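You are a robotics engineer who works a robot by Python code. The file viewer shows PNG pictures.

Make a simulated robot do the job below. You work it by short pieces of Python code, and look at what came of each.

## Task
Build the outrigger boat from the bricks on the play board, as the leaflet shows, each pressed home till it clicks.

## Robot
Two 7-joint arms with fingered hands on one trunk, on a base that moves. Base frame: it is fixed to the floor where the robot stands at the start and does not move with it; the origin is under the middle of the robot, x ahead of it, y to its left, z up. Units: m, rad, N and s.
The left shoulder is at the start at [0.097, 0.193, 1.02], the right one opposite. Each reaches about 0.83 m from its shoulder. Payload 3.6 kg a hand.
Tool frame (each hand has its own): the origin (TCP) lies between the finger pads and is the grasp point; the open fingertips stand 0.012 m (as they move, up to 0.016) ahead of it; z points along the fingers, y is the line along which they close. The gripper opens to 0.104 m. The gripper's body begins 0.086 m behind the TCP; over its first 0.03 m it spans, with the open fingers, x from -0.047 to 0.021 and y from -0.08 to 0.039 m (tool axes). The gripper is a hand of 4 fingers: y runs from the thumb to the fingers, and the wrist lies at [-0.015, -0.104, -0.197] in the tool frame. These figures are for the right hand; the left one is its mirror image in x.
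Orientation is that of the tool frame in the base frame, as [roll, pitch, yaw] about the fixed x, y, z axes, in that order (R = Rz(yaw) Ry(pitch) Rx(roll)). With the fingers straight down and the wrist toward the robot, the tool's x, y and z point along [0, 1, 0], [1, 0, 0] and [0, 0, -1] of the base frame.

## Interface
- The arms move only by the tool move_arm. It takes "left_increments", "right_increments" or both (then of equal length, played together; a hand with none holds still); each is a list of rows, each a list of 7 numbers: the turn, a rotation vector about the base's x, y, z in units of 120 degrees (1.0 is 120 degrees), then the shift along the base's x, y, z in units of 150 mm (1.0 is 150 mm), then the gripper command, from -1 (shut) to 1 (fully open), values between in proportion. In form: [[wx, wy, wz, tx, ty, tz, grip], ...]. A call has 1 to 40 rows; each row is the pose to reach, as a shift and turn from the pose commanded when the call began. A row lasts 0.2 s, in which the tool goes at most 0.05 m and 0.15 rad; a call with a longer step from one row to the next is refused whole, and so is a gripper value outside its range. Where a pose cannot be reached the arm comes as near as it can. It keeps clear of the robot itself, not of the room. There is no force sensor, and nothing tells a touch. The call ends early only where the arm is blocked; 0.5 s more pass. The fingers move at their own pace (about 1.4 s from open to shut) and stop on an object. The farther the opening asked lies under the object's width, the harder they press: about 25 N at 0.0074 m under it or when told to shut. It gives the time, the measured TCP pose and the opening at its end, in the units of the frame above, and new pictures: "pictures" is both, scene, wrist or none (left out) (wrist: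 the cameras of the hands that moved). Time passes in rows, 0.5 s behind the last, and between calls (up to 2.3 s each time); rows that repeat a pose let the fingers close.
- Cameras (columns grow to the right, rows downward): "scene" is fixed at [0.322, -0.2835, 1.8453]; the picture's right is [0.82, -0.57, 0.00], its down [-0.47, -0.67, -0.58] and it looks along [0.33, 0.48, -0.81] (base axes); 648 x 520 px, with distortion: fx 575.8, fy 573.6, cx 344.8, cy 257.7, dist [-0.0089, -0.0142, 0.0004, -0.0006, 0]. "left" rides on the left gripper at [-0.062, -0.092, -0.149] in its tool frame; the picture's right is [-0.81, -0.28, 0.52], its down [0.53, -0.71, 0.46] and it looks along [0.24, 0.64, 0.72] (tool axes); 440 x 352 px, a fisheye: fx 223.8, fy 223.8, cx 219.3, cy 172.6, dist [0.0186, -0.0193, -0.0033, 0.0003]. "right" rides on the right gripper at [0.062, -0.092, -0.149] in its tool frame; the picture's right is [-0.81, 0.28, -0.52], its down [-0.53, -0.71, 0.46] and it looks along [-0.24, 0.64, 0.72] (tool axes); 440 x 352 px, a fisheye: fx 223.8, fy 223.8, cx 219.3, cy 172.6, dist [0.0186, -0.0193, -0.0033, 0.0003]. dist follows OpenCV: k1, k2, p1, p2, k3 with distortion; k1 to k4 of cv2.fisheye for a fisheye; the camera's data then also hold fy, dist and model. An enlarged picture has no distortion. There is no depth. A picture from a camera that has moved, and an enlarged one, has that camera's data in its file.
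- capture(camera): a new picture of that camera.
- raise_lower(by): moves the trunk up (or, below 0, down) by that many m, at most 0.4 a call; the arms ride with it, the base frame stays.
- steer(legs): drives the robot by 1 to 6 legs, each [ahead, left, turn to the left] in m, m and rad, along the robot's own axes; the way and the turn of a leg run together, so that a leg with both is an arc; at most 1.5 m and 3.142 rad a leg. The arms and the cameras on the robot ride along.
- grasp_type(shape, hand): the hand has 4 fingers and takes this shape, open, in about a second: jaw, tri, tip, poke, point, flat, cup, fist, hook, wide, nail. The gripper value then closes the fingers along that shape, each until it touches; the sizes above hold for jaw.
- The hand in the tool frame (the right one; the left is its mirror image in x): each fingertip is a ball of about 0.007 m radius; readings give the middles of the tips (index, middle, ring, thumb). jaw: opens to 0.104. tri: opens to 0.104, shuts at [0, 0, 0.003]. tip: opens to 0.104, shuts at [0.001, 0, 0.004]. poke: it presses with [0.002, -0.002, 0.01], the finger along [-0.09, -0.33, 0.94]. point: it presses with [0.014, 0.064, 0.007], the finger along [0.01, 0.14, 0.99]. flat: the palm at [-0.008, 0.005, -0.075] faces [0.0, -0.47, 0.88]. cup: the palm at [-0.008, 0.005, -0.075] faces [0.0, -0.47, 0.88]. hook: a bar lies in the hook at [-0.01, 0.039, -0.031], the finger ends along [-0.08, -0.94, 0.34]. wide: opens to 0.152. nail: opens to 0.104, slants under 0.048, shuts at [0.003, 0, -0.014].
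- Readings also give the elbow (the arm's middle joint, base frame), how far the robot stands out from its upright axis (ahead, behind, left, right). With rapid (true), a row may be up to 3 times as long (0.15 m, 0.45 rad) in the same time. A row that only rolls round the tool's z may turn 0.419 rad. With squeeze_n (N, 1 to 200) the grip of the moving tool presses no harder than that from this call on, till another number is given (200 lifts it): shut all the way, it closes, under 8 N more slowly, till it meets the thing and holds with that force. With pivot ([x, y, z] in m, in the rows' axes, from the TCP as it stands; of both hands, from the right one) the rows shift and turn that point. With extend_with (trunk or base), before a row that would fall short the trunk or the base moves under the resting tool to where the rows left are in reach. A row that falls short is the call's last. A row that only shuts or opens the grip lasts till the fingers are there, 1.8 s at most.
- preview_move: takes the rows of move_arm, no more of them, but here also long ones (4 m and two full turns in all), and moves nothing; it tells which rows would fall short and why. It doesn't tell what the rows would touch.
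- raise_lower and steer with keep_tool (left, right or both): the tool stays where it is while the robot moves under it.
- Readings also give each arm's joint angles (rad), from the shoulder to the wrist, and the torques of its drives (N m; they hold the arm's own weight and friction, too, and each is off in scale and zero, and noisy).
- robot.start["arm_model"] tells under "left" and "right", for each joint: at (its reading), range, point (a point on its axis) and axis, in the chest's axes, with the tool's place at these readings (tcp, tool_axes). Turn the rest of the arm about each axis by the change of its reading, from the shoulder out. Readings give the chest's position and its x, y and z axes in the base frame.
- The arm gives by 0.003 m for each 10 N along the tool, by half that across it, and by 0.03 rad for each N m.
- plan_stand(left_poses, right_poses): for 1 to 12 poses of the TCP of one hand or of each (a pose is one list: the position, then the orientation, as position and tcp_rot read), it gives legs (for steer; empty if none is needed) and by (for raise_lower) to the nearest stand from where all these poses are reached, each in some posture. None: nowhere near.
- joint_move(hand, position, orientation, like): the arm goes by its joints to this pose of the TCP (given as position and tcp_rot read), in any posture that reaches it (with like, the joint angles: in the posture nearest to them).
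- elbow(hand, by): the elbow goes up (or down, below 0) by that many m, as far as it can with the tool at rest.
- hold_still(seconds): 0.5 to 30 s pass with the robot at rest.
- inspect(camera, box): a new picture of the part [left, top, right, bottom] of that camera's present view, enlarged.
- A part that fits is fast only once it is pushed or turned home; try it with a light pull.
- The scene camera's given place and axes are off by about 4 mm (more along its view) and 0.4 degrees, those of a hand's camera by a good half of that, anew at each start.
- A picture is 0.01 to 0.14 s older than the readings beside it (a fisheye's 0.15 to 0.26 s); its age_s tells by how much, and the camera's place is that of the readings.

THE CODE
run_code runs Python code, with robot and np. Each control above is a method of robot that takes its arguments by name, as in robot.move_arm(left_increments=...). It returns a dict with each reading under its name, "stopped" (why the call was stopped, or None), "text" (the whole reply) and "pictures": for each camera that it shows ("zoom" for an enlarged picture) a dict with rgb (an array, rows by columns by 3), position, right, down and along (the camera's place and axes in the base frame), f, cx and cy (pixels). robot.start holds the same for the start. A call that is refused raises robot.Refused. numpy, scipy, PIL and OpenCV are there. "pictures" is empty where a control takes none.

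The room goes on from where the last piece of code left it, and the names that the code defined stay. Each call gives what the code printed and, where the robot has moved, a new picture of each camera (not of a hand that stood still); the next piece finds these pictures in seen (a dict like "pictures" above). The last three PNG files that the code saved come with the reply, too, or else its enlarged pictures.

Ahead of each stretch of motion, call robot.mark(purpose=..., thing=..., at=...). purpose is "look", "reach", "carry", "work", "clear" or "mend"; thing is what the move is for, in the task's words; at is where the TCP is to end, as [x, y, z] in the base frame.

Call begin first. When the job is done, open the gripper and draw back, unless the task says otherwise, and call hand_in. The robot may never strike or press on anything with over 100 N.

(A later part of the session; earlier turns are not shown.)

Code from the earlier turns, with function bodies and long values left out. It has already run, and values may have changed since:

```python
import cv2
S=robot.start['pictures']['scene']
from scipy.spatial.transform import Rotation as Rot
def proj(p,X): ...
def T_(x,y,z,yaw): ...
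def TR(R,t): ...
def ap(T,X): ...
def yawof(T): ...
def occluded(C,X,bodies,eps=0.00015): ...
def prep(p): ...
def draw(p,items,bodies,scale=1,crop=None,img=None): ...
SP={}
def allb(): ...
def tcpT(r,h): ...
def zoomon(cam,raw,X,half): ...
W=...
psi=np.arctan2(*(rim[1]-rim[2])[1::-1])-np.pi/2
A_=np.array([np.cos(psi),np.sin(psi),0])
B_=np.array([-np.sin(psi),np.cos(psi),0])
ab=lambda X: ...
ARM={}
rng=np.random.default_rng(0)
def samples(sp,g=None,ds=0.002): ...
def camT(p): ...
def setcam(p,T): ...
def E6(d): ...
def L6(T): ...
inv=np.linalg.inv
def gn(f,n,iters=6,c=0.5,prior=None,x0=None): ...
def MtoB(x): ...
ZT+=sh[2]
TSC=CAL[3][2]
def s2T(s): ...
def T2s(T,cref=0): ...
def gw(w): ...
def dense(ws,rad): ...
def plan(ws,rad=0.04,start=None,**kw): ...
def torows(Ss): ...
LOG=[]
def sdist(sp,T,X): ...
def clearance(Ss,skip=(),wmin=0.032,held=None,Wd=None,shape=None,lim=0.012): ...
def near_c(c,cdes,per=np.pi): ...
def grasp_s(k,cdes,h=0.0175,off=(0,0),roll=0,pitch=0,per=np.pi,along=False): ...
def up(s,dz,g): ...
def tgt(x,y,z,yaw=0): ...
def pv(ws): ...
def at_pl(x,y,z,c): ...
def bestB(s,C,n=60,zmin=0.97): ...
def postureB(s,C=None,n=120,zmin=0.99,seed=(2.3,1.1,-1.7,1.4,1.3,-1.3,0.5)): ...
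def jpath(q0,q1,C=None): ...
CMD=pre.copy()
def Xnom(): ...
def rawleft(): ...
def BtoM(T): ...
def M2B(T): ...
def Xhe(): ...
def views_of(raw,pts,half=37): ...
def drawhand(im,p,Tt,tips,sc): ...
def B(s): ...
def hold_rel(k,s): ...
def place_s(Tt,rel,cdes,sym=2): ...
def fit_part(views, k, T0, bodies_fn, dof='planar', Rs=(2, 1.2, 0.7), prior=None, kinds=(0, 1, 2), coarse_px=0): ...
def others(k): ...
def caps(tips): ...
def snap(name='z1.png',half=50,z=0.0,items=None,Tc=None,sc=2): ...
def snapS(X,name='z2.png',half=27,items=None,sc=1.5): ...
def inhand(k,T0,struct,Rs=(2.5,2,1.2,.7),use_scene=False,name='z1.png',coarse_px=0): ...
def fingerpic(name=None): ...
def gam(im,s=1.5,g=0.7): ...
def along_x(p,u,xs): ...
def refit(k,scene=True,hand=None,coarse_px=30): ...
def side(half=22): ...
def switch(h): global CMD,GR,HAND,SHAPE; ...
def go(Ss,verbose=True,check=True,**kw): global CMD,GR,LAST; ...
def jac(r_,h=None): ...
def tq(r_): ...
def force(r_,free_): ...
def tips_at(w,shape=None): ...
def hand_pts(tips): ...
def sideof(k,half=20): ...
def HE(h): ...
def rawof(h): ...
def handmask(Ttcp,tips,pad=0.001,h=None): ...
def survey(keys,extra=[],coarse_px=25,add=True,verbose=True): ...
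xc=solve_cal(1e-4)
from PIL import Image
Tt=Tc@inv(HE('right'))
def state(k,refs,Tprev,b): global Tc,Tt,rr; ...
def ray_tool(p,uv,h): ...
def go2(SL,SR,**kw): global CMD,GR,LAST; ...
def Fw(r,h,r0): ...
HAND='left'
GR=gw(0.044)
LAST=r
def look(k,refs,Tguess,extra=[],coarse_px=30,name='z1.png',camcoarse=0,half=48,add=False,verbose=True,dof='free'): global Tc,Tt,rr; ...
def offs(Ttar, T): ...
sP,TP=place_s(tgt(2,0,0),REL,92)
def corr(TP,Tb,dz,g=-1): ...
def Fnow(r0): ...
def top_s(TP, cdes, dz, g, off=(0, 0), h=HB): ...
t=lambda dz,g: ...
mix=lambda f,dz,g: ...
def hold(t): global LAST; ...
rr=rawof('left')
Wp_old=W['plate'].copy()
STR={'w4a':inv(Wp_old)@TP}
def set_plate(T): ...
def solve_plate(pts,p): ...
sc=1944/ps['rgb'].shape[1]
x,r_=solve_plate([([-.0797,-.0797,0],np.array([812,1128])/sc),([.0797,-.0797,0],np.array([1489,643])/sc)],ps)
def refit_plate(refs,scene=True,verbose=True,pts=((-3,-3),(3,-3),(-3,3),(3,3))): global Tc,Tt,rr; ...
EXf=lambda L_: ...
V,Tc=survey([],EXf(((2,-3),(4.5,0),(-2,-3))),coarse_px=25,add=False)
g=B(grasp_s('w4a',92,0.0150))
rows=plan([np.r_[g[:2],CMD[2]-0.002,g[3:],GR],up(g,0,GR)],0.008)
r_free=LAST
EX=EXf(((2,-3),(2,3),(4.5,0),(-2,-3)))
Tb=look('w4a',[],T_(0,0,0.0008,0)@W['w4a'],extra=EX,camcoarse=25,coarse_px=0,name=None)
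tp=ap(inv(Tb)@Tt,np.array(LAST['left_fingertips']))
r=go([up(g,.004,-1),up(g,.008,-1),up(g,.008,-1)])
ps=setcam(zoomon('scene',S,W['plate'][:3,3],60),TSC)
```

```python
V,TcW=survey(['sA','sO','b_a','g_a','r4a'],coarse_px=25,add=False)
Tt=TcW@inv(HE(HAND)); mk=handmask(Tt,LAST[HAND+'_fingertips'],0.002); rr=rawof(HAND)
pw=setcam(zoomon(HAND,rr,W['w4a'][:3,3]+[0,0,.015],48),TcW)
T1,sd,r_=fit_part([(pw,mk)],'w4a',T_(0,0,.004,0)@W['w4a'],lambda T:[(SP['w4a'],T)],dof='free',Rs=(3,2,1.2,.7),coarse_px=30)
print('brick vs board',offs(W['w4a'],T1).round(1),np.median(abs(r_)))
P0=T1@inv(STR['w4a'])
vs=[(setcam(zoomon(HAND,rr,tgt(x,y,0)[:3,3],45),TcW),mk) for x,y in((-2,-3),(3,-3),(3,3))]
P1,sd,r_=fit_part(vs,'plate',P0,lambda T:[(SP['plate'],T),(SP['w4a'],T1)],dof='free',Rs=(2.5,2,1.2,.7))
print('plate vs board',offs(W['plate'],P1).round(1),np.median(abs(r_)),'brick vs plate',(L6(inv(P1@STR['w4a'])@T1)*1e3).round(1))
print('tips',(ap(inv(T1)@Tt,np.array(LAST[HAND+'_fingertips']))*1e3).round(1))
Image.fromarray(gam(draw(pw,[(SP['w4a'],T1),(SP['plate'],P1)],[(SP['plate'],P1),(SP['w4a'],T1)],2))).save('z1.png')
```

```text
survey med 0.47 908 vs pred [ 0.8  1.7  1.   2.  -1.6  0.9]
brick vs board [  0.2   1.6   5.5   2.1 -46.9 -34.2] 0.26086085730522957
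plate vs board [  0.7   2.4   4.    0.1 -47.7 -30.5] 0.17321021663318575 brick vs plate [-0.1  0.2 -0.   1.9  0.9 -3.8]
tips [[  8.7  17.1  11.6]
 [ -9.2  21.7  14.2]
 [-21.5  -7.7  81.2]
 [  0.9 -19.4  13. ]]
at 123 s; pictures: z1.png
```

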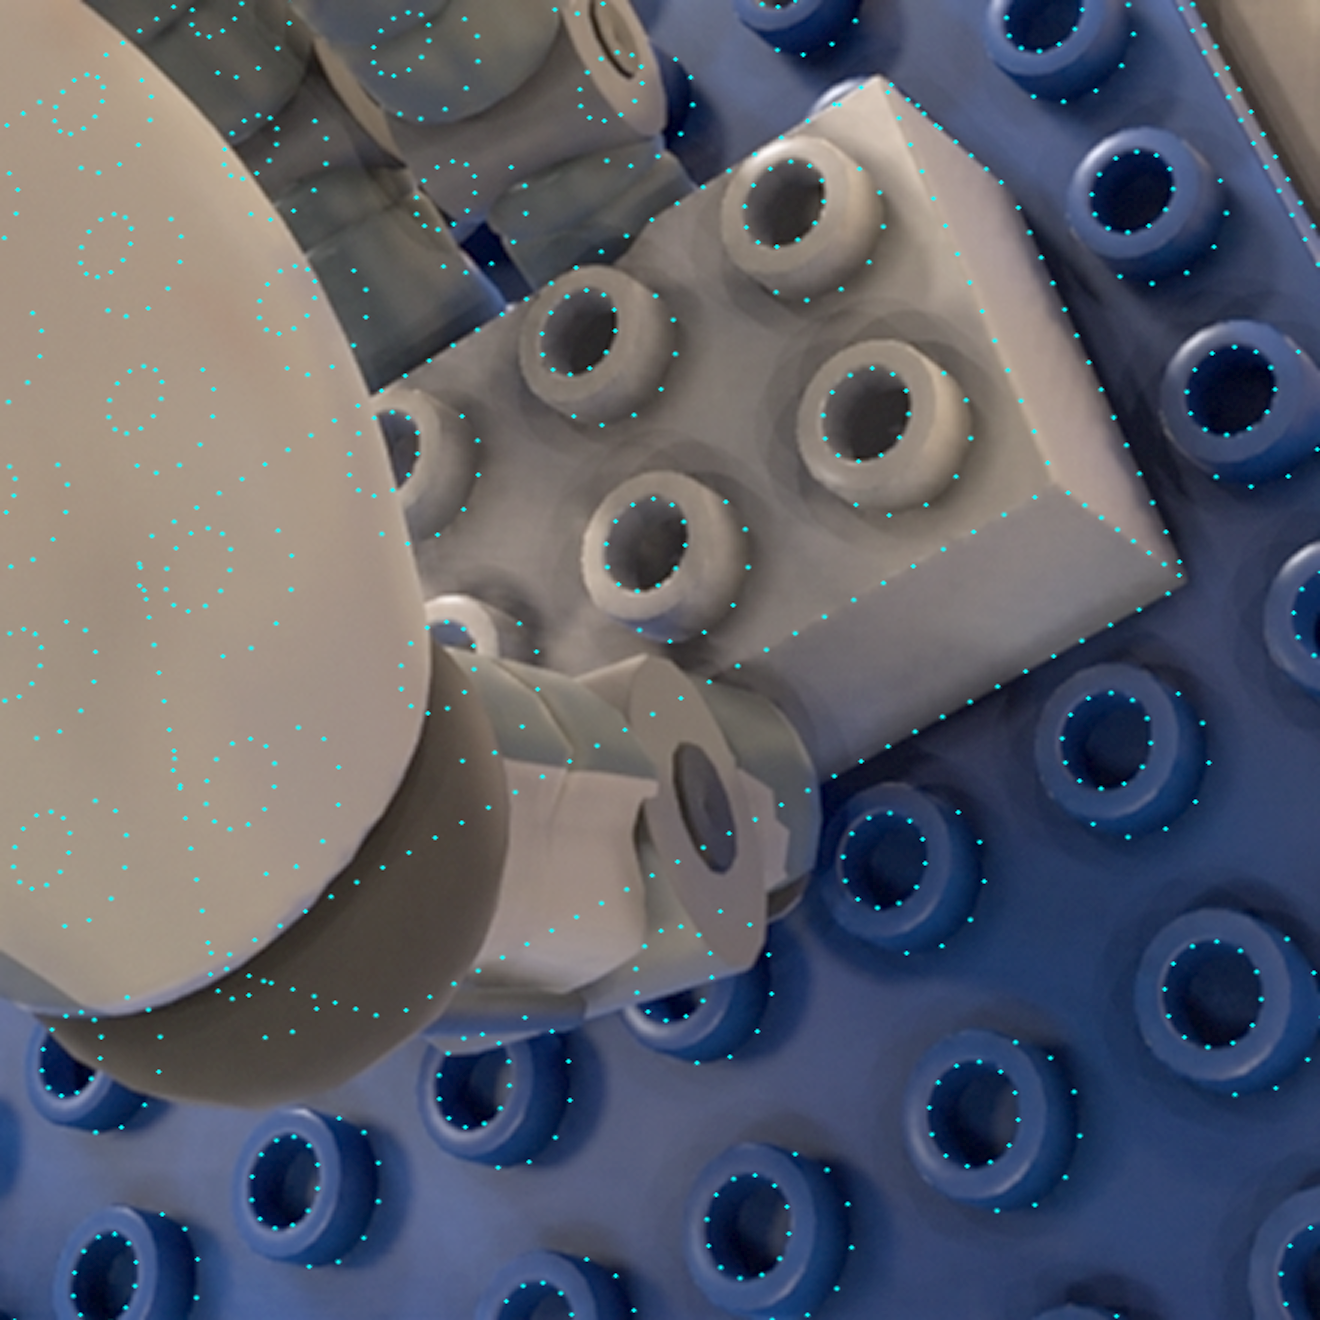

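```python
d=-0.029*Wp_old[:3,1]
s1=np.r_[CMD[:3]+d,CMD[3:],-1]; s2=up(s1,-0.0075,-1)
robot.mark(purpose='mend',thing='blue plate',at=[float(v) for v in s2[:3]])
rows=plan([s1,s2],0.006,acc=0.004)
r=go(rows); t0=r['clock']
robot.mark(purpose='clear',thing='white 2x4 brick',at=[float(v) for v in s2[:3]])
r=go([up(CMD,0,gw(.044))]); print('open took',r['clock']-t0,(np.array(r['left_fingertips'])*1e3).round(1).tolist())
Pg=T_(*d,0)@TR(Rot.from_euler('z',yawof(P1)).as_matrix(),[P1[0,3],P1[1,3],ZT]); set_plate(Pg)
ps=setcam(zoomon('scene',S,W['plate'][:3,3],70),TSC)
im=draw(ps,[(SP['plate'],W['plate'])],allb(),1); Image.fromarray(gam(im)).save('z2.png')
```

```text
n 6 err [-0.7 -0.5  1.  -1.2  2.2  0.6] w 0.0222 stop None q [2.3, 1.38, -1.67, 1.66, 1.07, -1.96, 2.17] el z 1.0331
n 1 err [ 0.1  0.9 -0.1 -1.2  3.2 -1.6] w 0.0452 stop None q [2.3, 1.38, -1.67, 1.66, 1.06, -1.96, 2.17] el z 1.0331
open took 1.2000000000000028 [[-9.0, 29.0, 4.5], [8.7, 31.3, 3.9], [25.3, -7.2, -56.2], [1.3, -29.6, 3.7]]
at 125 s; pictures: scene, left, z2.png
```

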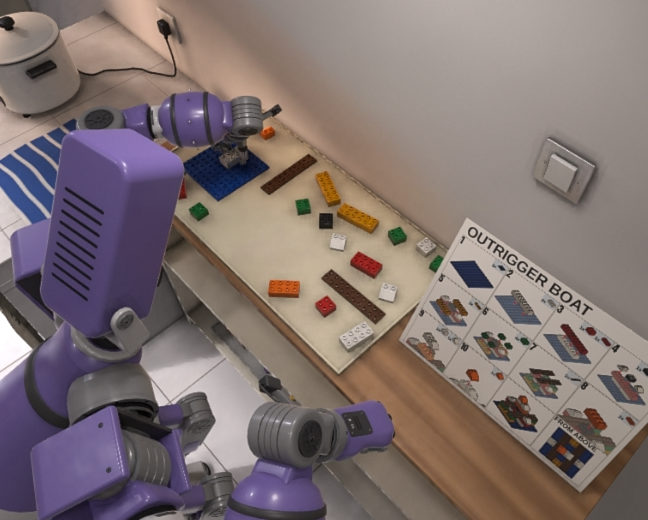

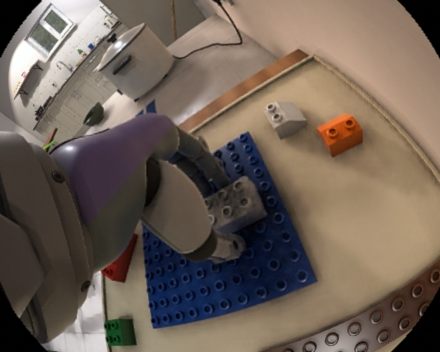

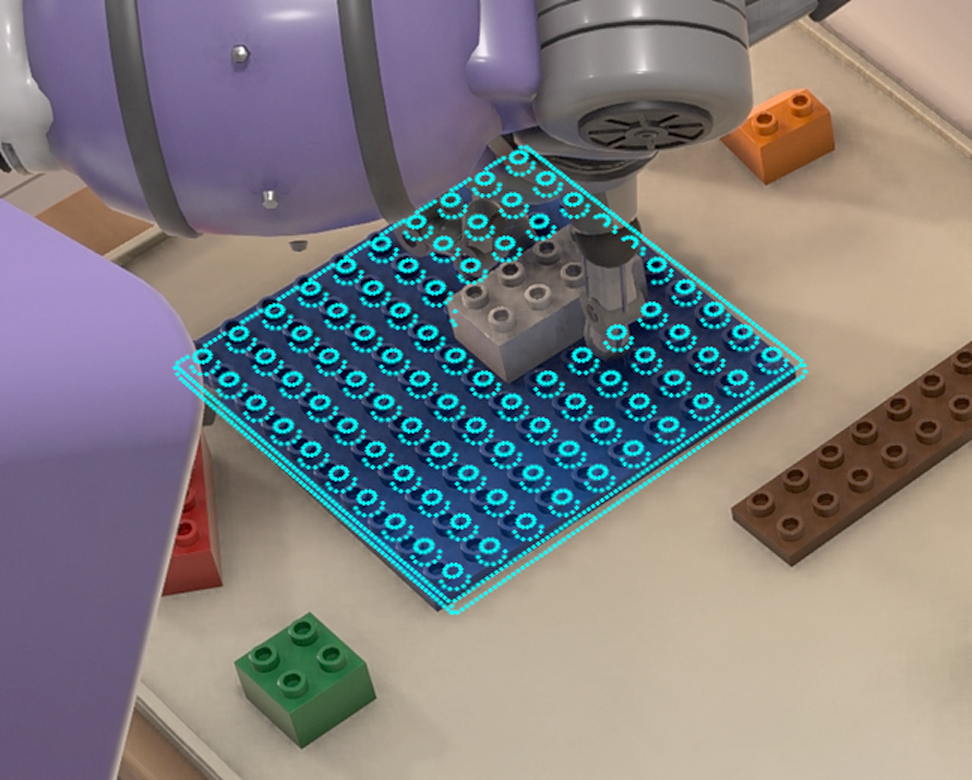

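```python
def search(p,sp,T0,bodies,mk=None,rx=0.008,ra=0.06,step=0.001,na=9,n=400):
    img=cv2.GaussianBlur(prep(p),(0,0),1.2); gx=cv2.Sobel(img,cv2.CV_32F,1,0)/8; gy=cv2.Sobel(img,cv2.CV_32F,0,1)/8; H,W_=img.shape[:2]
    P,Tn,K=samples(sp); X=ap(T0,P); ok=(K<3)&~occluded(p['position'],X,bodies)
    if mk: ok&=~mk(p,X,None)
    u=proj(p,X); ok&=(u>0).all(1)&(u[:,0]<W_)&(u[:,1]<H); idx=np.where(ok)[0]
    if len(idx)>n: idx=rng.choice(idx,n,replace=False)
    t=proj(p,ap(T0,P[idx]+Tn[idx]*1e-4))-u[idx]; t/=np.linalg.norm(t,axis=1)[:,None]; N=np.c_[-t[:,1],t[:,0]]
    out=[]
    for a in np.linspace(-ra,ra,na):
        for x in np.arange(-rx,rx+1e-9,step):
            for y in np.arange(-rx,rx+1e-9,step):
                q=np.round(proj(p,ap(T0@T_(x,y,0,a),P[idx]))).astype(int); xx=np.clip(q[:,0],0,W_-1); yy=np.clip(q[:,1],0,H-1)
                out.append((np.minimum(np.linalg.norm(gx[yy,xx]*N[:,:1]+gy[yy,xx]*N[:,1:],axis=1),0.025).mean(),x,y,a))
    out=np.array(out); b=out[out[:,0].argmax()]
    return T0@T_(b[1],b[2],0,b[3]),b[0]/np.median(out[:,0]),b[1:]
Tt0=BtoM(tcpT(LAST,'left')); mk0=handmask(Tt0,LAST['left_fingertips'],0.003)
Pn,sc_,d_=search(ps,SP['plate'],W['plate'],allb(),mk0,rx=0.006,ra=0.05,na=11); print(sc_,d_); set_plate(Pn)
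refit_plate(['sA','sO','b_a','g_a'])
V,Tc=survey([],EXf(((2,-3),(2,3),(4.5,0),(-2,-3))),coarse_px=25,add=False)
for k in('r2','w4b'): refit(k)
p=setcam(zoomon('scene',S,W['w4b'][:3,3],36),TSC); im=draw(p,[(SP['w4b'],W['w4b'])],allb(),1.5)
for b_,z_,col in((0.007,0,(255,0,0)),(0.007,0.005,(0,255,0)),(0.003,0.005,(0,0,255))):
    for a_ in np.arange(.6,.72,.004):
        u=(proj(p,A_*a_+B_*b_+[0,0,ZT+z_])[0]+.5)*1.5; cv2.circle(im,(int(u[0]),int(u[1])),1,col,-1)
Image.fromarray(gam(im)).save('z2.png'); print(ab(W['w4b'][:3,3]),np.degrees(yawof(W['w4b'])-psi))
```

```text
1.5212727310470724 [-0.001  0.003 -0.03 ]
survey med 0.34 761 vs pred [ 0.3  2.6 -0.1  1.5 -0.5 -0.3]
plate moved [ 0.  -1.5  3.5] med 0.21 893 ab [[0.7513 0.604 ]] 0.26
survey med 0.16 1056 vs pred [-0.   2.4 -0.2  0.3  1.6 -0.2]
r2 moved [-0.7  1.9 34.2] 0.23 156
w4b moved [-0.2  1.2  1.2] 0.15 243
[[0.6571 0.0372]] -8.735457735641212
at 125 s; pictures: z2.png
```

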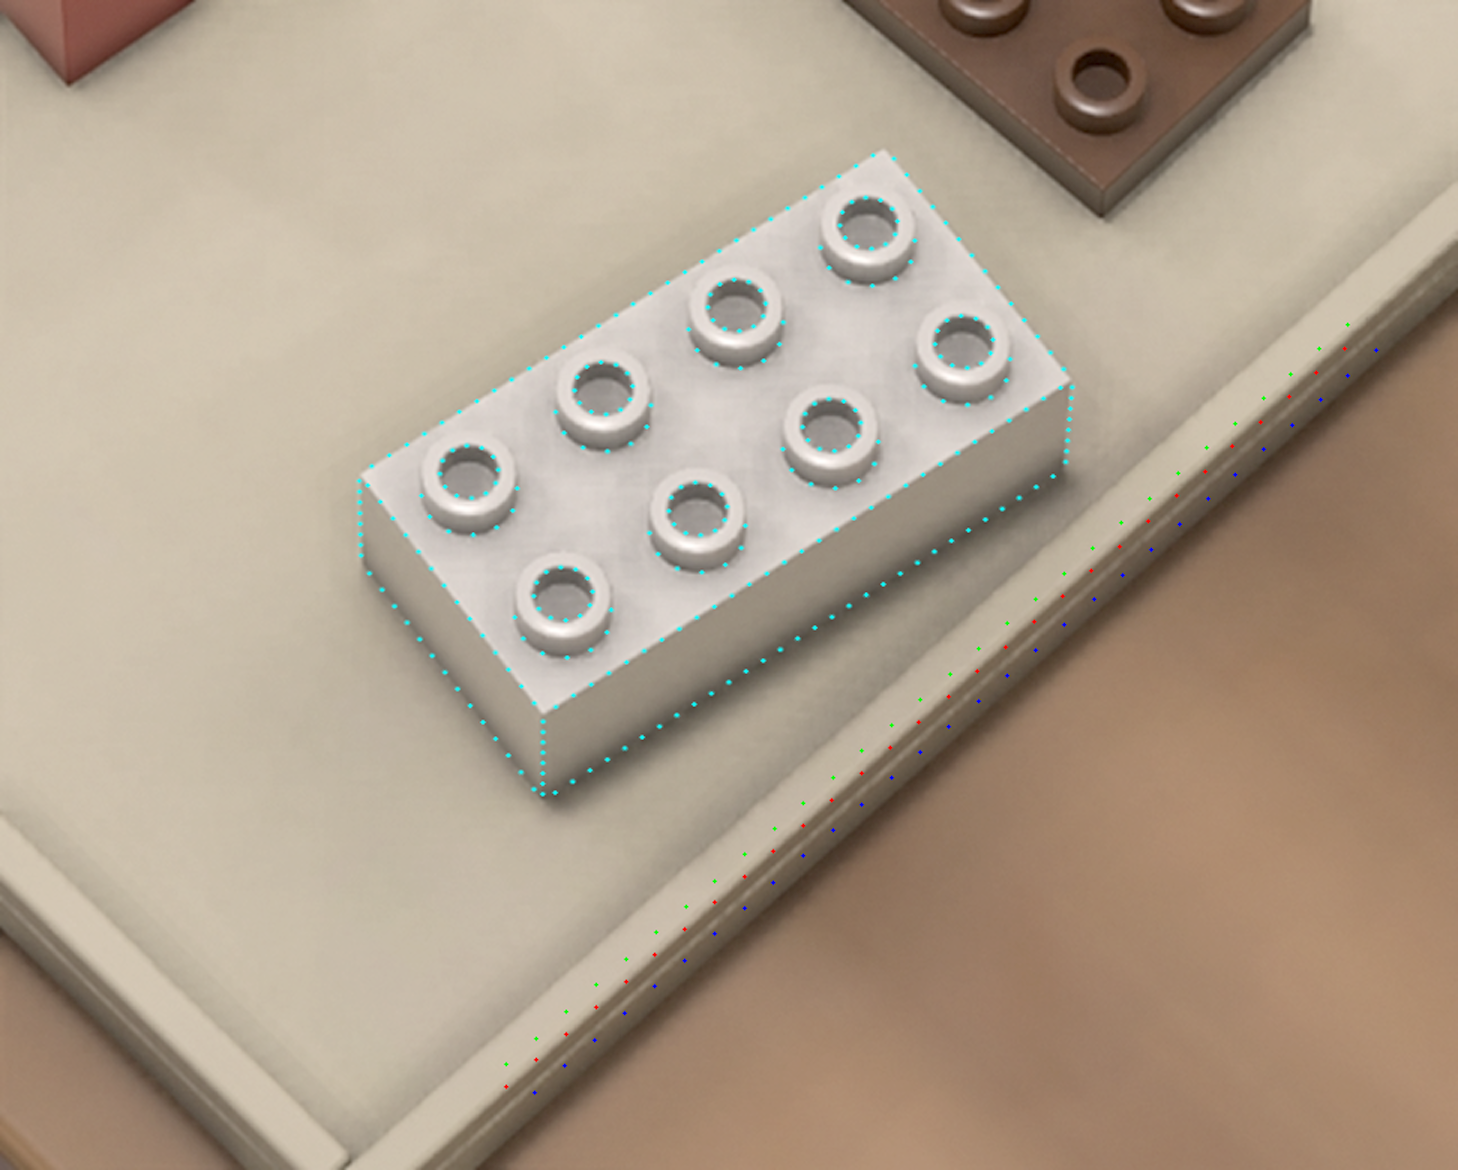

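```python
def check(rows,skip=(),held=None,wmin=0.0,lim=0.008):
    global CMD
    cl=clearance([np.r_[T2s(BtoM(s2T(s)),s[3]),s[6]] for s in rows],skip=skip,held=held,wmin=wmin,lim=lim)
    t=robot.preview_move(**{HAND+'_increments':torows(rows[:40])})['text'].split('\n')[0]
    return len(rows),cl,t[:400]
def reach_rows(g,w,z0=0.045,z1=0.05,rad=0.035,via=[],w0=None):
    a=np.r_[CMD[:2],max(CMD[2]+z0,ZT+0.055),CMD[3:],GR if w0 is None else w0]
    b=np.r_[g[:2],g[2]+z1,g[3:6],gw(w)]
    return plan([a]+via+[b,up(g,0,gw(w))],rad)
g=B(grasp_s('w4b',-99,0.016))
rows=reach_rows(g,0.042)
print(np.degrees(g[3]-psi),check(rows[1:],lim=0.004)[:2],check(rows)[2]); print(ARM['left']['lo'],ARM['left']['hi'])
```

```text
-98.66025077526882 (30, {}) left hand would fall short: row 26, 27, 28, 29, 30, 31 (row 26: joint 3, 7 at its end (1 is at the shoulder); short by 0.009 m and 2.793 rad; another posture of the arm reaches the last pose; with extend_with the robot looks for a place from which the rows are in reach)
[-1.15192 -0.40143 -2.56563  0.03491 -2.86234 -2.00713 -3.00197] [2.96706 2.56563 2.56563 2.51327 2.86234 2.00713 3.00197]
at 125 s; pictures: scene
```

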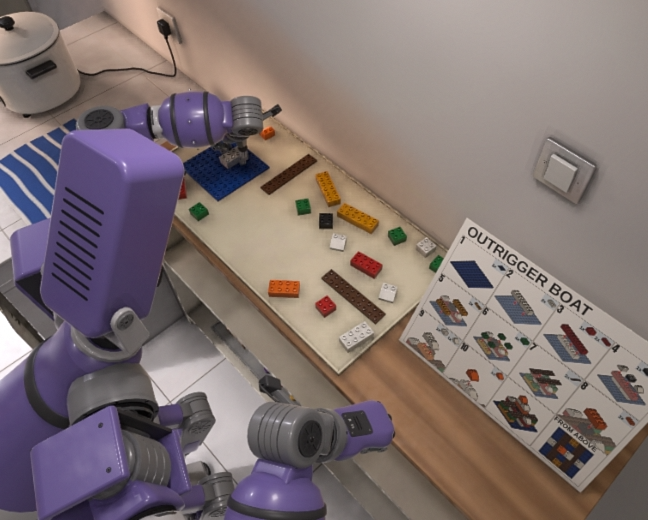

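```python
def torows(Ss):
    T0=s2T(CMD); out=[]; prev=np.zeros(3)
    for s in Ss:
        T=s2T(s); v=Rot.from_matrix(T[:3,:3]@T0[:3,:3].T).as_rotvec(); n=np.linalg.norm(v)
        if n>1e-6:
            v2=v*(1-2*np.pi/n)
            if np.linalg.norm(v2-prev)<np.linalg.norm(v-prev): v=v2
        prev=v; out.append([float(x) for x in np.r_[v/(2*np.pi/3),(T[:3,3]-T0[:3,3])/0.15,np.clip(s[6],-1,1)]])
    return out
print(check(rows)[2])
```

```text
every row is in reach
at 125 s; pictures: scene
```

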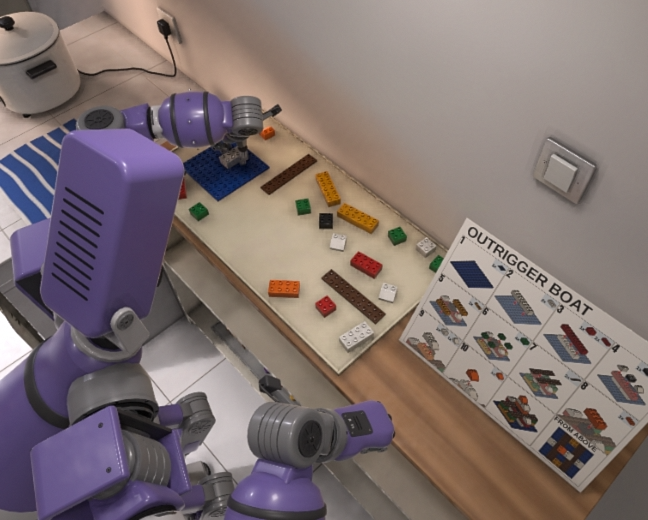

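```python
def approach(k,cdes,h=0.016,w=0.044,off=(0,0),roll=0,pitch=0,per=np.pi,along=False,hov=0.022,thing=None,via=[],z0=0.045,z1=0.055,dry=False,w0=None):
    global GP
    GP=dict(k=k,cdes=cdes,h=h,off=off,roll=roll,pitch=pitch,per=per,along=along,w=w)
    g=B(grasp_s(k,cdes,h,off,roll,pitch,per,along))
    a=np.r_[CMD[:2],max(CMD[2]+z0,ZT+0.055),CMD[3:],GR if w0 is None else w0]
    rows=plan([a]+via+[up(g,z1,gw(w)),up(g,hov,gw(w))],0.035)
    n,cl,t=check(np.vstack([rows[2:],[up(g,hov/2,gw(w)),up(g,0,gw(w))]]),lim=0.005); print('c %.0f'%np.degrees(g[3]-psi),n,cl,check(rows)[2])
    if dry: return rows
    robot.mark(purpose='reach',thing=thing or NAME[k],at=[float(v) for v in g[:3]])
    while len(rows)>40: go(rows[:40]); rows=rows[40:]
    return go(rows)
NAME={'w4a':'white 2x4 brick','w4b':'white 2x4 brick','r4a':'red 2x4 brick','r4b':'red 2x4 brick','r2':'red 2x2 brick','k2':'black 2x2 brick','y6a':'yellow 2x6 brick','y6b':'yellow 2x6 brick','w2':'white 2x2 brick','o4':'orange 2x4 brick','b_a':'brown 2x10 plate','b_b':'brown 2x10 plate','sO':'orange slope brick'}
for k in('g_a','g_b','g_c','g_d'): NAME[k]='green 2x2 brick'
for k in('sA','sB','sC'): NAME[k]='white slope brick'
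def sight(refs,name='z1.png'):
    # where the part stands against the hand; gives the corrected grasp pose
    global Tc,Tt,rr
    k=GP['k']; V,Tc=survey(refs+[k],coarse_px=25,add=False)
    Tt=Tc@inv(HE(HAND)); mk=handmask(Tt,LAST[HAND+'_fingertips'],0.002); rr=rawof(HAND)
    n=SP[k][0]; xs=[0] if n<=4 else np.linspace(-1,1,2 if n<=6 else 4)*(n*.008-.024)
    vs=[(setcam(zoomon(HAND,rr,ap(W[k],[x,0,.01]),45),Tc),mk) for x in xs]
    T,sd,r_=fit_part(vs,k,W[k],others(k),dof='planar',Rs=(2.5,2,1.2,.7)); print(k,'moved',(L6(inv(W[k])@T)*1e3).round(1)[[0,1,5]],'med %.2f'%np.median(abs(r_)),len(r_)); W[k]=T
    Image.fromarray(gam(np.hstack([draw(v[0],[(SP[k],T)],allb(),1) for v in vs]))).save(name)
    gm=grasp_s(k,GP['cdes'],GP['h'],GP['off'],GP['roll'],GP['pitch'],GP['per'],GP['along'])
    # half of the arm's present error is taken to persist
    Tread=tcpT(LAST,HAND); g1=T2s(M2B(s2T(gm))@inv(M2B(Tt))@Tread,CMD[3]); g2=T2s(M2B(s2T(gm))@inv(M2B(Tt))@s2T(CMD),CMD[3])
    g=(g1+g2)/2; g[4:6]=B(gm)[4:6]; print('grasp vs plan',((g-B(gm))*1e3).round(1))
    return g
r=approach('w4b',-99,w=0.042)
g=sight(['r2','b_b','sC'])
```

```text
c -99 31 {'w4b': 4.7} every row is in reach
n 31 err [ 0.7  0.9  0.  -1.9 -2.2  2.5] w 0.0427 stop None q [2.3, 0.55, -1.64, 1.73, 1.79, -0.91, -0.24] el z 1.0512
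survey med 0.57 678 vs pred [-0.3 -0.1 -0.4 10.6 -6.5  8.7]
w4b moved [-0.1 -0.2 -9.4] med 0.56 172
grasp vs plan [ 0.8 -0.6 -2.4  6.8  0.   0. ]
at 132 s; pictures: scene, left, z1.png
```

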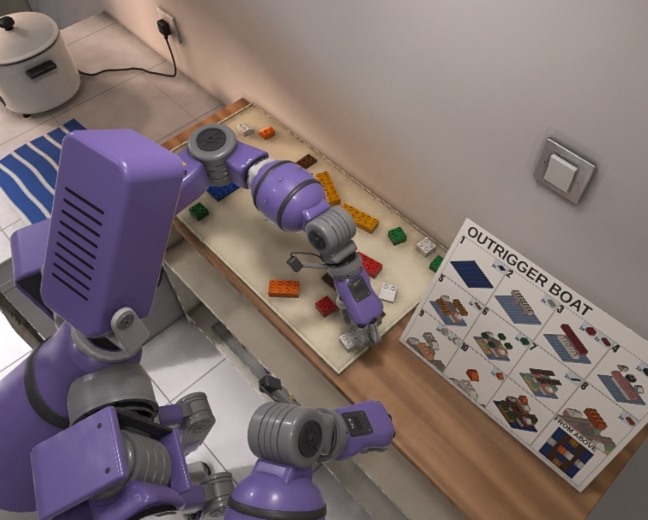

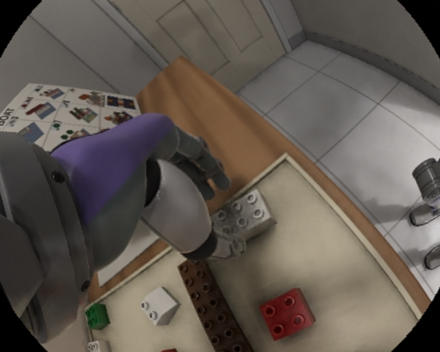

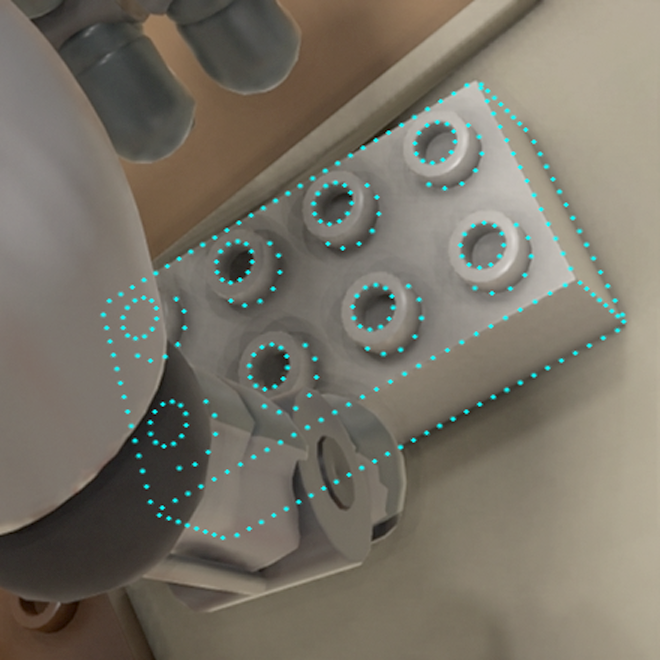

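```python
def sight(name='z1.png',refs=None):
    global Tc,Tt,rr
    k=GP['k']; rr=rawof(HAND); Tc=BtoM(camT(rr)@E6(xc[7:13])); Tt=Tc@inv(HE(HAND)); mk=handmask(Tt,LAST[HAND+'_fingertips'],0.002)
    n=SP[k][0]; xs=[0] if n<=4 else np.linspace(-1,1,2 if n<=6 else 4)*(n*.008-.024)
    vs=[(setcam(zoomon(HAND,rr,ap(W[k],[x,0,.01]),45),Tc),mk) for x in xs]
    T0,sc_,d_=search(vs[0][0],SP[k],W[k],allb(),mk,rx=0.004,ra=0.04,step=0.0007,na=5)
    T,sd,r_=fit_part(vs,k,T0,lambda T:[(SP[j],W[j]) for j in W if j!=k]+[(SP[k],T)],dof='free',Rs=(2,1.5,1,.7),prior=[.004,.004,.004,.01,.01,.05])
    print(k,'seen vs model',(L6(inv(W[k])@T)*1e3).round(1),'med %.2f'%np.median(abs(r_)),len(r_))
    Image.fromarray(gam(np.hstack([draw(v[0],[(SP[k],T)],others(k)(T),1) for v in vs]))).save(name)
    Wk=W[k]; W[k]=TR(Rot.from_euler('z',yawof(T)).as_matrix(),T[:3,3])
    gm=grasp_s(k,GP['cdes'],GP['h'],GP['off'],GP['roll'],GP['pitch'],GP['per'],GP['along']); W[k]=Wk
    g=B(gm); g[:4]-=0.5*(T2s(tcpT(LAST,HAND),CMD[3])-CMD)[:4]*0
    print('grasp vs plan',((g-B(grasp_s(k,GP['cdes'],GP['h'],GP['off'],GP['roll'],GP['pitch'],GP['per'],GP['along'])))*1e3).round(1))
    return g
g=sight()
for k in('o4','g_a','k2','y6b','g_c','sC','sO'):
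    try:
        v=[(setcam(zoomon('scene',S,W[k][:3,3]+[0,0,.01],54),TSC),handmask(Tt,LAST['left_fingertips'],0.003))]
        T,sd,r_=fit_part(v,k,W[k],others(k),Rs=(3,2,1.2,.7),coarse_px=20); print(k,((T[:3,3]-W[k][:3,3])*1e3).round(1),np.median(abs(r_)).round(2))
    except Exception as e: print(k,e)
```

```text
w4b seen vs model [ -0.2   1.8  -2.2  -5.2 -11.3  17.2] med 0.30 172
grasp vs plan [-0.1  1.8 -2.2 17.3  0.  -0. ]
o4 [-0.3  1.2 -0. ] 0.23
g_a [-0.6  1.2 -0. ] 0.18
k2 [ 3.   0.4 -0. ] 0.93
y6b [-0.5  1.4 -0. ] 0.19
g_c [-0.3  1.4 -0. ] 0.24
sC [-0.3  1.4 -0. ] 0.2
sO [-0.5  1.1 -0. ] 0.22
at 132 s; pictures: z1.png
```

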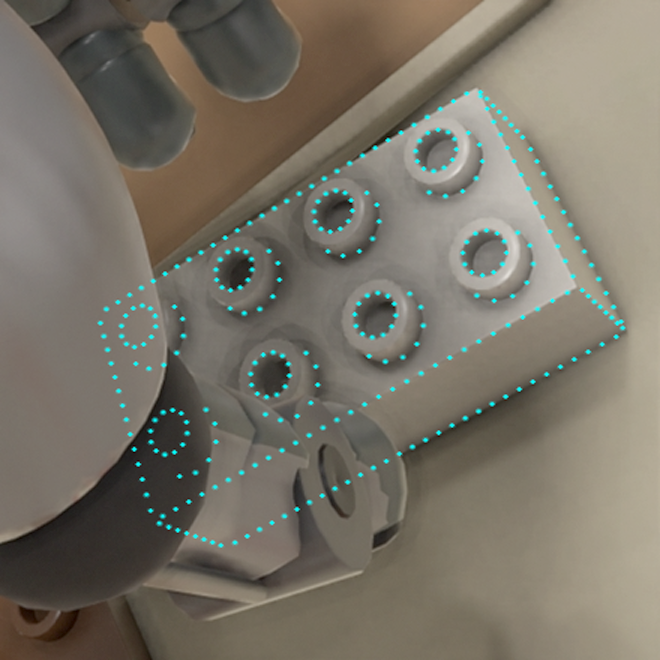

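```python
TSC=T_(0.0004,-0.0013,0,0)@TSC
for k in('r2','w4b'): W[k]=T_(0.0004,-0.0013,0,0)@W[k]
hold(0.5); print((LOG[-1][1]*1e3).round(1))
g=sight()
V,Tc_=survey(['b_b','sC','r2','w4b'],coarse_px=25,add=False)
```

```text
[ 0.6  1.   0.2  0.1 -2.2  2.5]
w4b seen vs model [ -0.7   2.4   0.4  -5.6 -12.5  17.2] med 0.29 171
grasp vs plan [-0.6  2.4  0.4 17.3  0.  -0. ]
survey med 0.45 692 vs pred [-2.  -1.5  2.5 -2.5  4.2 -0.1]
at 132 s; pictures: scene, z1.png
```

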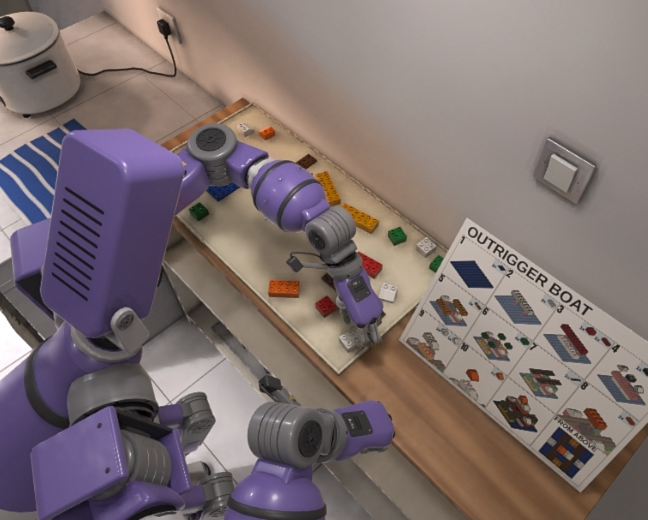

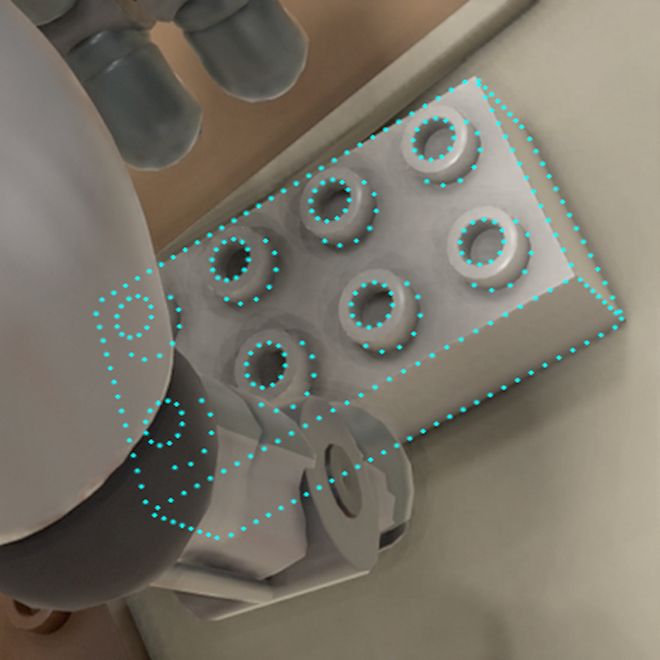

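```python
def tips(): return (np.array(LAST[HAND+'_fingertips'])*1e3).round(1)[[0,1,3]].tolist()
def pinch(g,n_hold=2,sq=5):
    w=gw(GP['w']); dz=CMD[2]-g[2]
    rows=[np.r_[CMD+(g-CMD)*f,w] for f in(0.35,0.7,0.92,1.0)]
    for i,f in enumerate((0.7,1,1,1)): rows[i][[0,1,3,4,5]]=(CMD+(g-CMD)*f)[[0,1,3,4,5]]
    rows+=[up(g,0,-1)]*(1+n_hold)
    robot.mark(purpose='reach',thing=NAME[GP['k']],at=[float(v) for v in g[:3]])
    t0=LAST['clock']; r=go(rows,squeeze_n=sq); print('took %.1f'%(r['clock']-t0),'tips',tips()); return r
def inhand2(k,Tguess=None,name='z1.png',half=48):
    # pose of the held part in the tool frame
    global rr
    rr=rawof(HAND); Tc=BtoM(camT(rr)@E6(xc[7:13])); Tt=Tc@inv(HE(HAND)); mk=handmask(Tt,LAST[HAND+'_fingertips'],0.002)
    T0=Tt@Tguess; n=SP[k][0]; xs=[0] if n<=4 else np.linspace(-1,1,2 if n<=6 else 4)*(n*.008-.024)
    vs=[(setcam(zoomon(HAND,rr,ap(T0,[x,0,.012]),half),Tc),mk) for x in xs]
    best=None
    for dz in(0,-0.003,0.003):
        T1,sc_,d_=search(vs[0][0],SP[k],T_(0,0,dz,0)@T0,[(SP[k],T_(0,0,dz,0)@T0)],mk,rx=0.0045,ra=0.09,step=0.00075,na=9,n=250)
        T,sd,r_=fit_part(vs,k,T1,lambda T:[(SP[k],T)],dof='free',Rs=(2.5,1.8,1.2,.7)); q=(abs(r_)<0.6).sum()
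        if best is None or q>best[0]: best=(q,T,r_)
    q,T,r_=best; R_=inv(Tt)@T
    print(k,'in hand vs guess',(L6(inv(Tguess)@R_)*1e3).round(1),'med %.2f'%np.median(abs(r_)),q,len(r_),'tips',(ap(inv(R_),np.array(LAST[HAND+'_fingertips']))*1e3).round(1)[[0,1,3]].tolist(),'z %.1f'%((T[2,3]-ZT)*1e3))
    if name: Image.fromarray(gam(np.hstack([draw(v[0],[(SP[k],T)],[(SP[k],T)],2 if len(vs)==1 else 1) for v in vs]))).save(name)
    return R_
REL0=hold_rel('w4b',grasp_s('w4b',-99,0.0167))
r=pinch(g)
robot.mark(purpose='carry',thing=NAME['w4b'],at=[float(v) for v in g[:3]+[0,0,.012]])
r=go([up(g,.004,-1),up(g,.009,-1),up(g,.012,-1),up(g,.012,-1),up(g,.012,-1)]); print(tips())
REL=inhand2('w4b',REL0)
```

```text
n 7 err [ 0.2 -0.2  2.1  3.3  1.8 -1.7] w 0.0189 stop None q [2.29, 0.55, -1.68, 1.74, 1.76, -0.86, -0.22] el z 1.0469
took 2.6 tips [[-9.4, 16.2, 3.8], [8.8, 15.9, 4.4], [-0.2, -21.1, 2.8]]
n 5 err [-0.2  0.7  1.6  3.3 -0.2  0.5] w 0.0174 stop None q [2.3, 0.56, -1.66, 1.74, 1.77, -0.88, -0.22] el z 1.0479
[[-9.1, 15.1, 4.5], [8.9, 15.6, 3.3], [0.8, -21.2, 3.9]]
w4b in hand vs guess [  0.6   2.8  -3.2  19.8  -5.7 -13.3] med 0.26 105 128 tips [[-9.4, -17.7, 15.8], [8.6, -17.9, 17.0], [0.0, 18.7, 15.7]] z 8.6
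at 136 s; pictures: scene, left, z1.png
```

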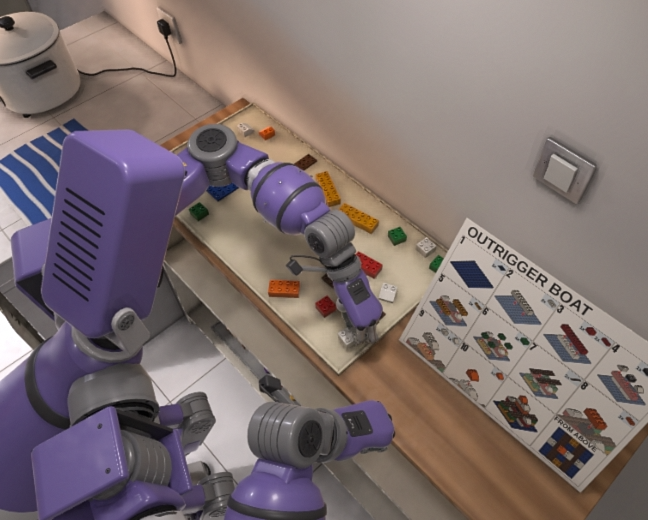

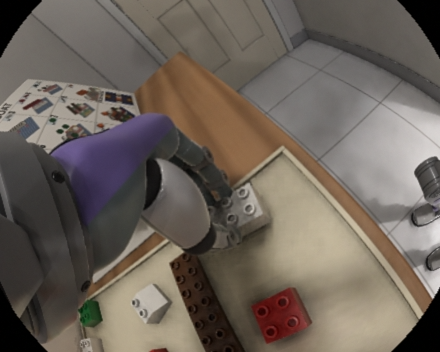

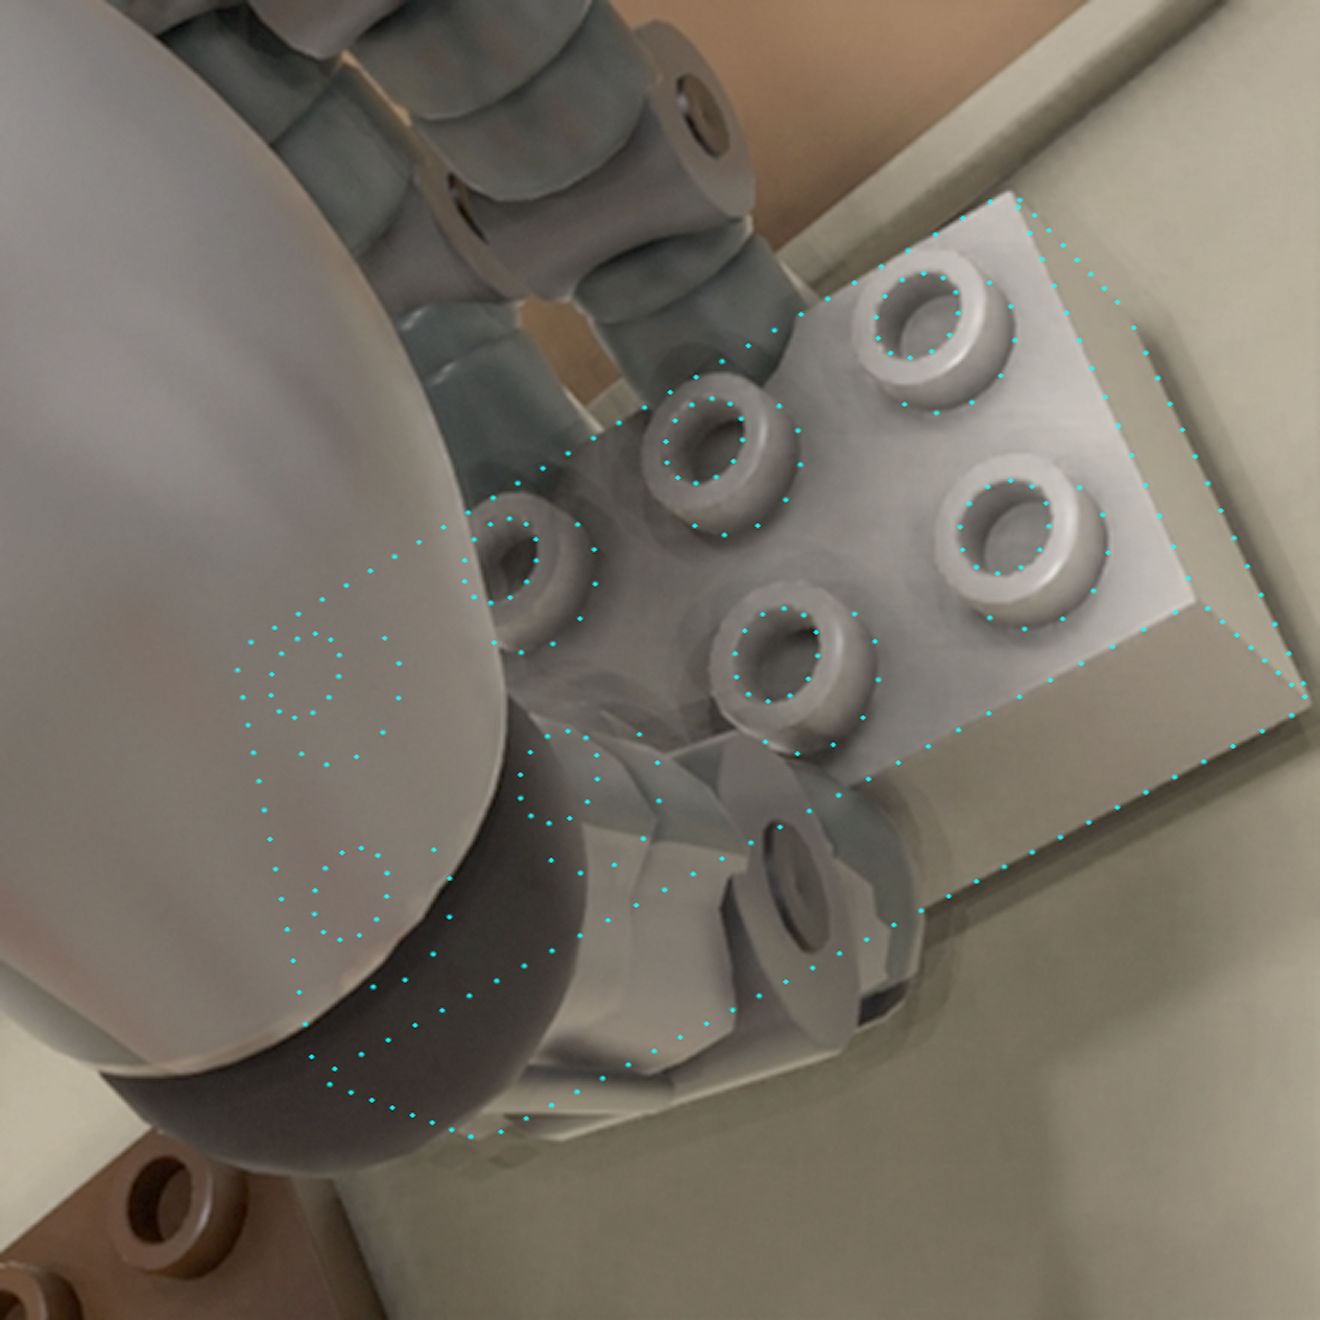

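```python
hold(1.0); R2=inhand2('w4b',REL,name=None)
assert abs((inv(REL)@R2)[2,3])<0.0008
REL=R2
def carry(k,Ttar,cdes,sym=2,hov=0.011,zc=None,via=[],dry=False,rad=0.03,acc=0.009):
    global TP
    sP,TP=place_s(Ttar,REL,cdes,sym)
    hv=B(up(sP,hov,-1)); z1=max(hv[2]+0.022,ZT+0.055) if zc is None else ZT+zc
    a=np.r_[CMD[:2],max(ZT+0.058,min(z1,CMD[2]+0.05)),CMD[3:],-1]; b=np.r_[hv[:2],z1,hv[3:]]
    rows=plan([a]+via+[b,hv],rad,acc=acc); rows=np.vstack([rows,rows[-1:],rows[-1:]])
    n,cl,t=check(rows[1:],skip=[k],held=(k,REL),wmin=0.022,lim=0.006); print('c %.0f'%np.degrees(hv[3]-psi),'tilt',(hv[4:6]*1e3).round(0),n,cl,check(rows)[2])
    if dry: return rows
    robot.mark(purpose='carry',thing=NAME[k],at=[float(v) for v in B(sP)[:3]])
    while len(rows)>40: go(rows[:40]); rows=rows[40:]
    return go(rows)
def over(k,pts,refs=[],name='z1.png'):
    global Tb,REL
    Tb=look(k,refs,BtoM(tcpT(LAST,'left'))@REL,extra=EXf(pts),camcoarse=25,name=name)
    R_=inv(Tt)@Tb; print('rel change',(L6(inv(REL)@R_)*1e3).round(1),'OFF',offs(TP,Tb).round(1)); REL=R_
r=carry('w4b',tgt(-2,0,0),-88)
over('w4b',((-2,3),(-2,-3),(-4.5,0),(2,3)))
```

```text
w4b in hand vs guess [ 0.  -0.1 -0.1 -0.2 -0.2 -0.2] med 0.21 108 129 tips [[-9.4, -17.6, 15.9], [8.6, -17.8, 17.0], [-0.0, 18.8, 15.8]] z 8.3
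c -89 tilt [ -6. -20.] 21 {'w4a': 0.5} every row is in reach
n 22 err [-0.1  0.1  0.1 -0.2  1.9 -2.1] w 0.0174 stop None q [2.16, 1.68, -1.48, 1.35, 2.23, -1.58, -1.51] el z 1.0271
survey med 0.24 1147 vs pred [-0.8 -2.4  1.9 -1.5  2.6 -0.3]
w4b vs guess [ 0.2 -0.8  0.3  3.4 -0.2 -1.4] sd [0.03 0.07 0.12 1.7  1.41 1.06] med 0.21 131 tips [[-9.6, -18.0, 15.6], [8.4, -18.2, 16.6], [-0.2, 18.4, 15.3]]
rel change [ 0.2  0.4  0.4  1.  -2.3  0.3] OFF [ 0.1 -0.7 11.4  1.4 -2.1 -1.6]
at 142 s; pictures: scene, left, z1.png
```

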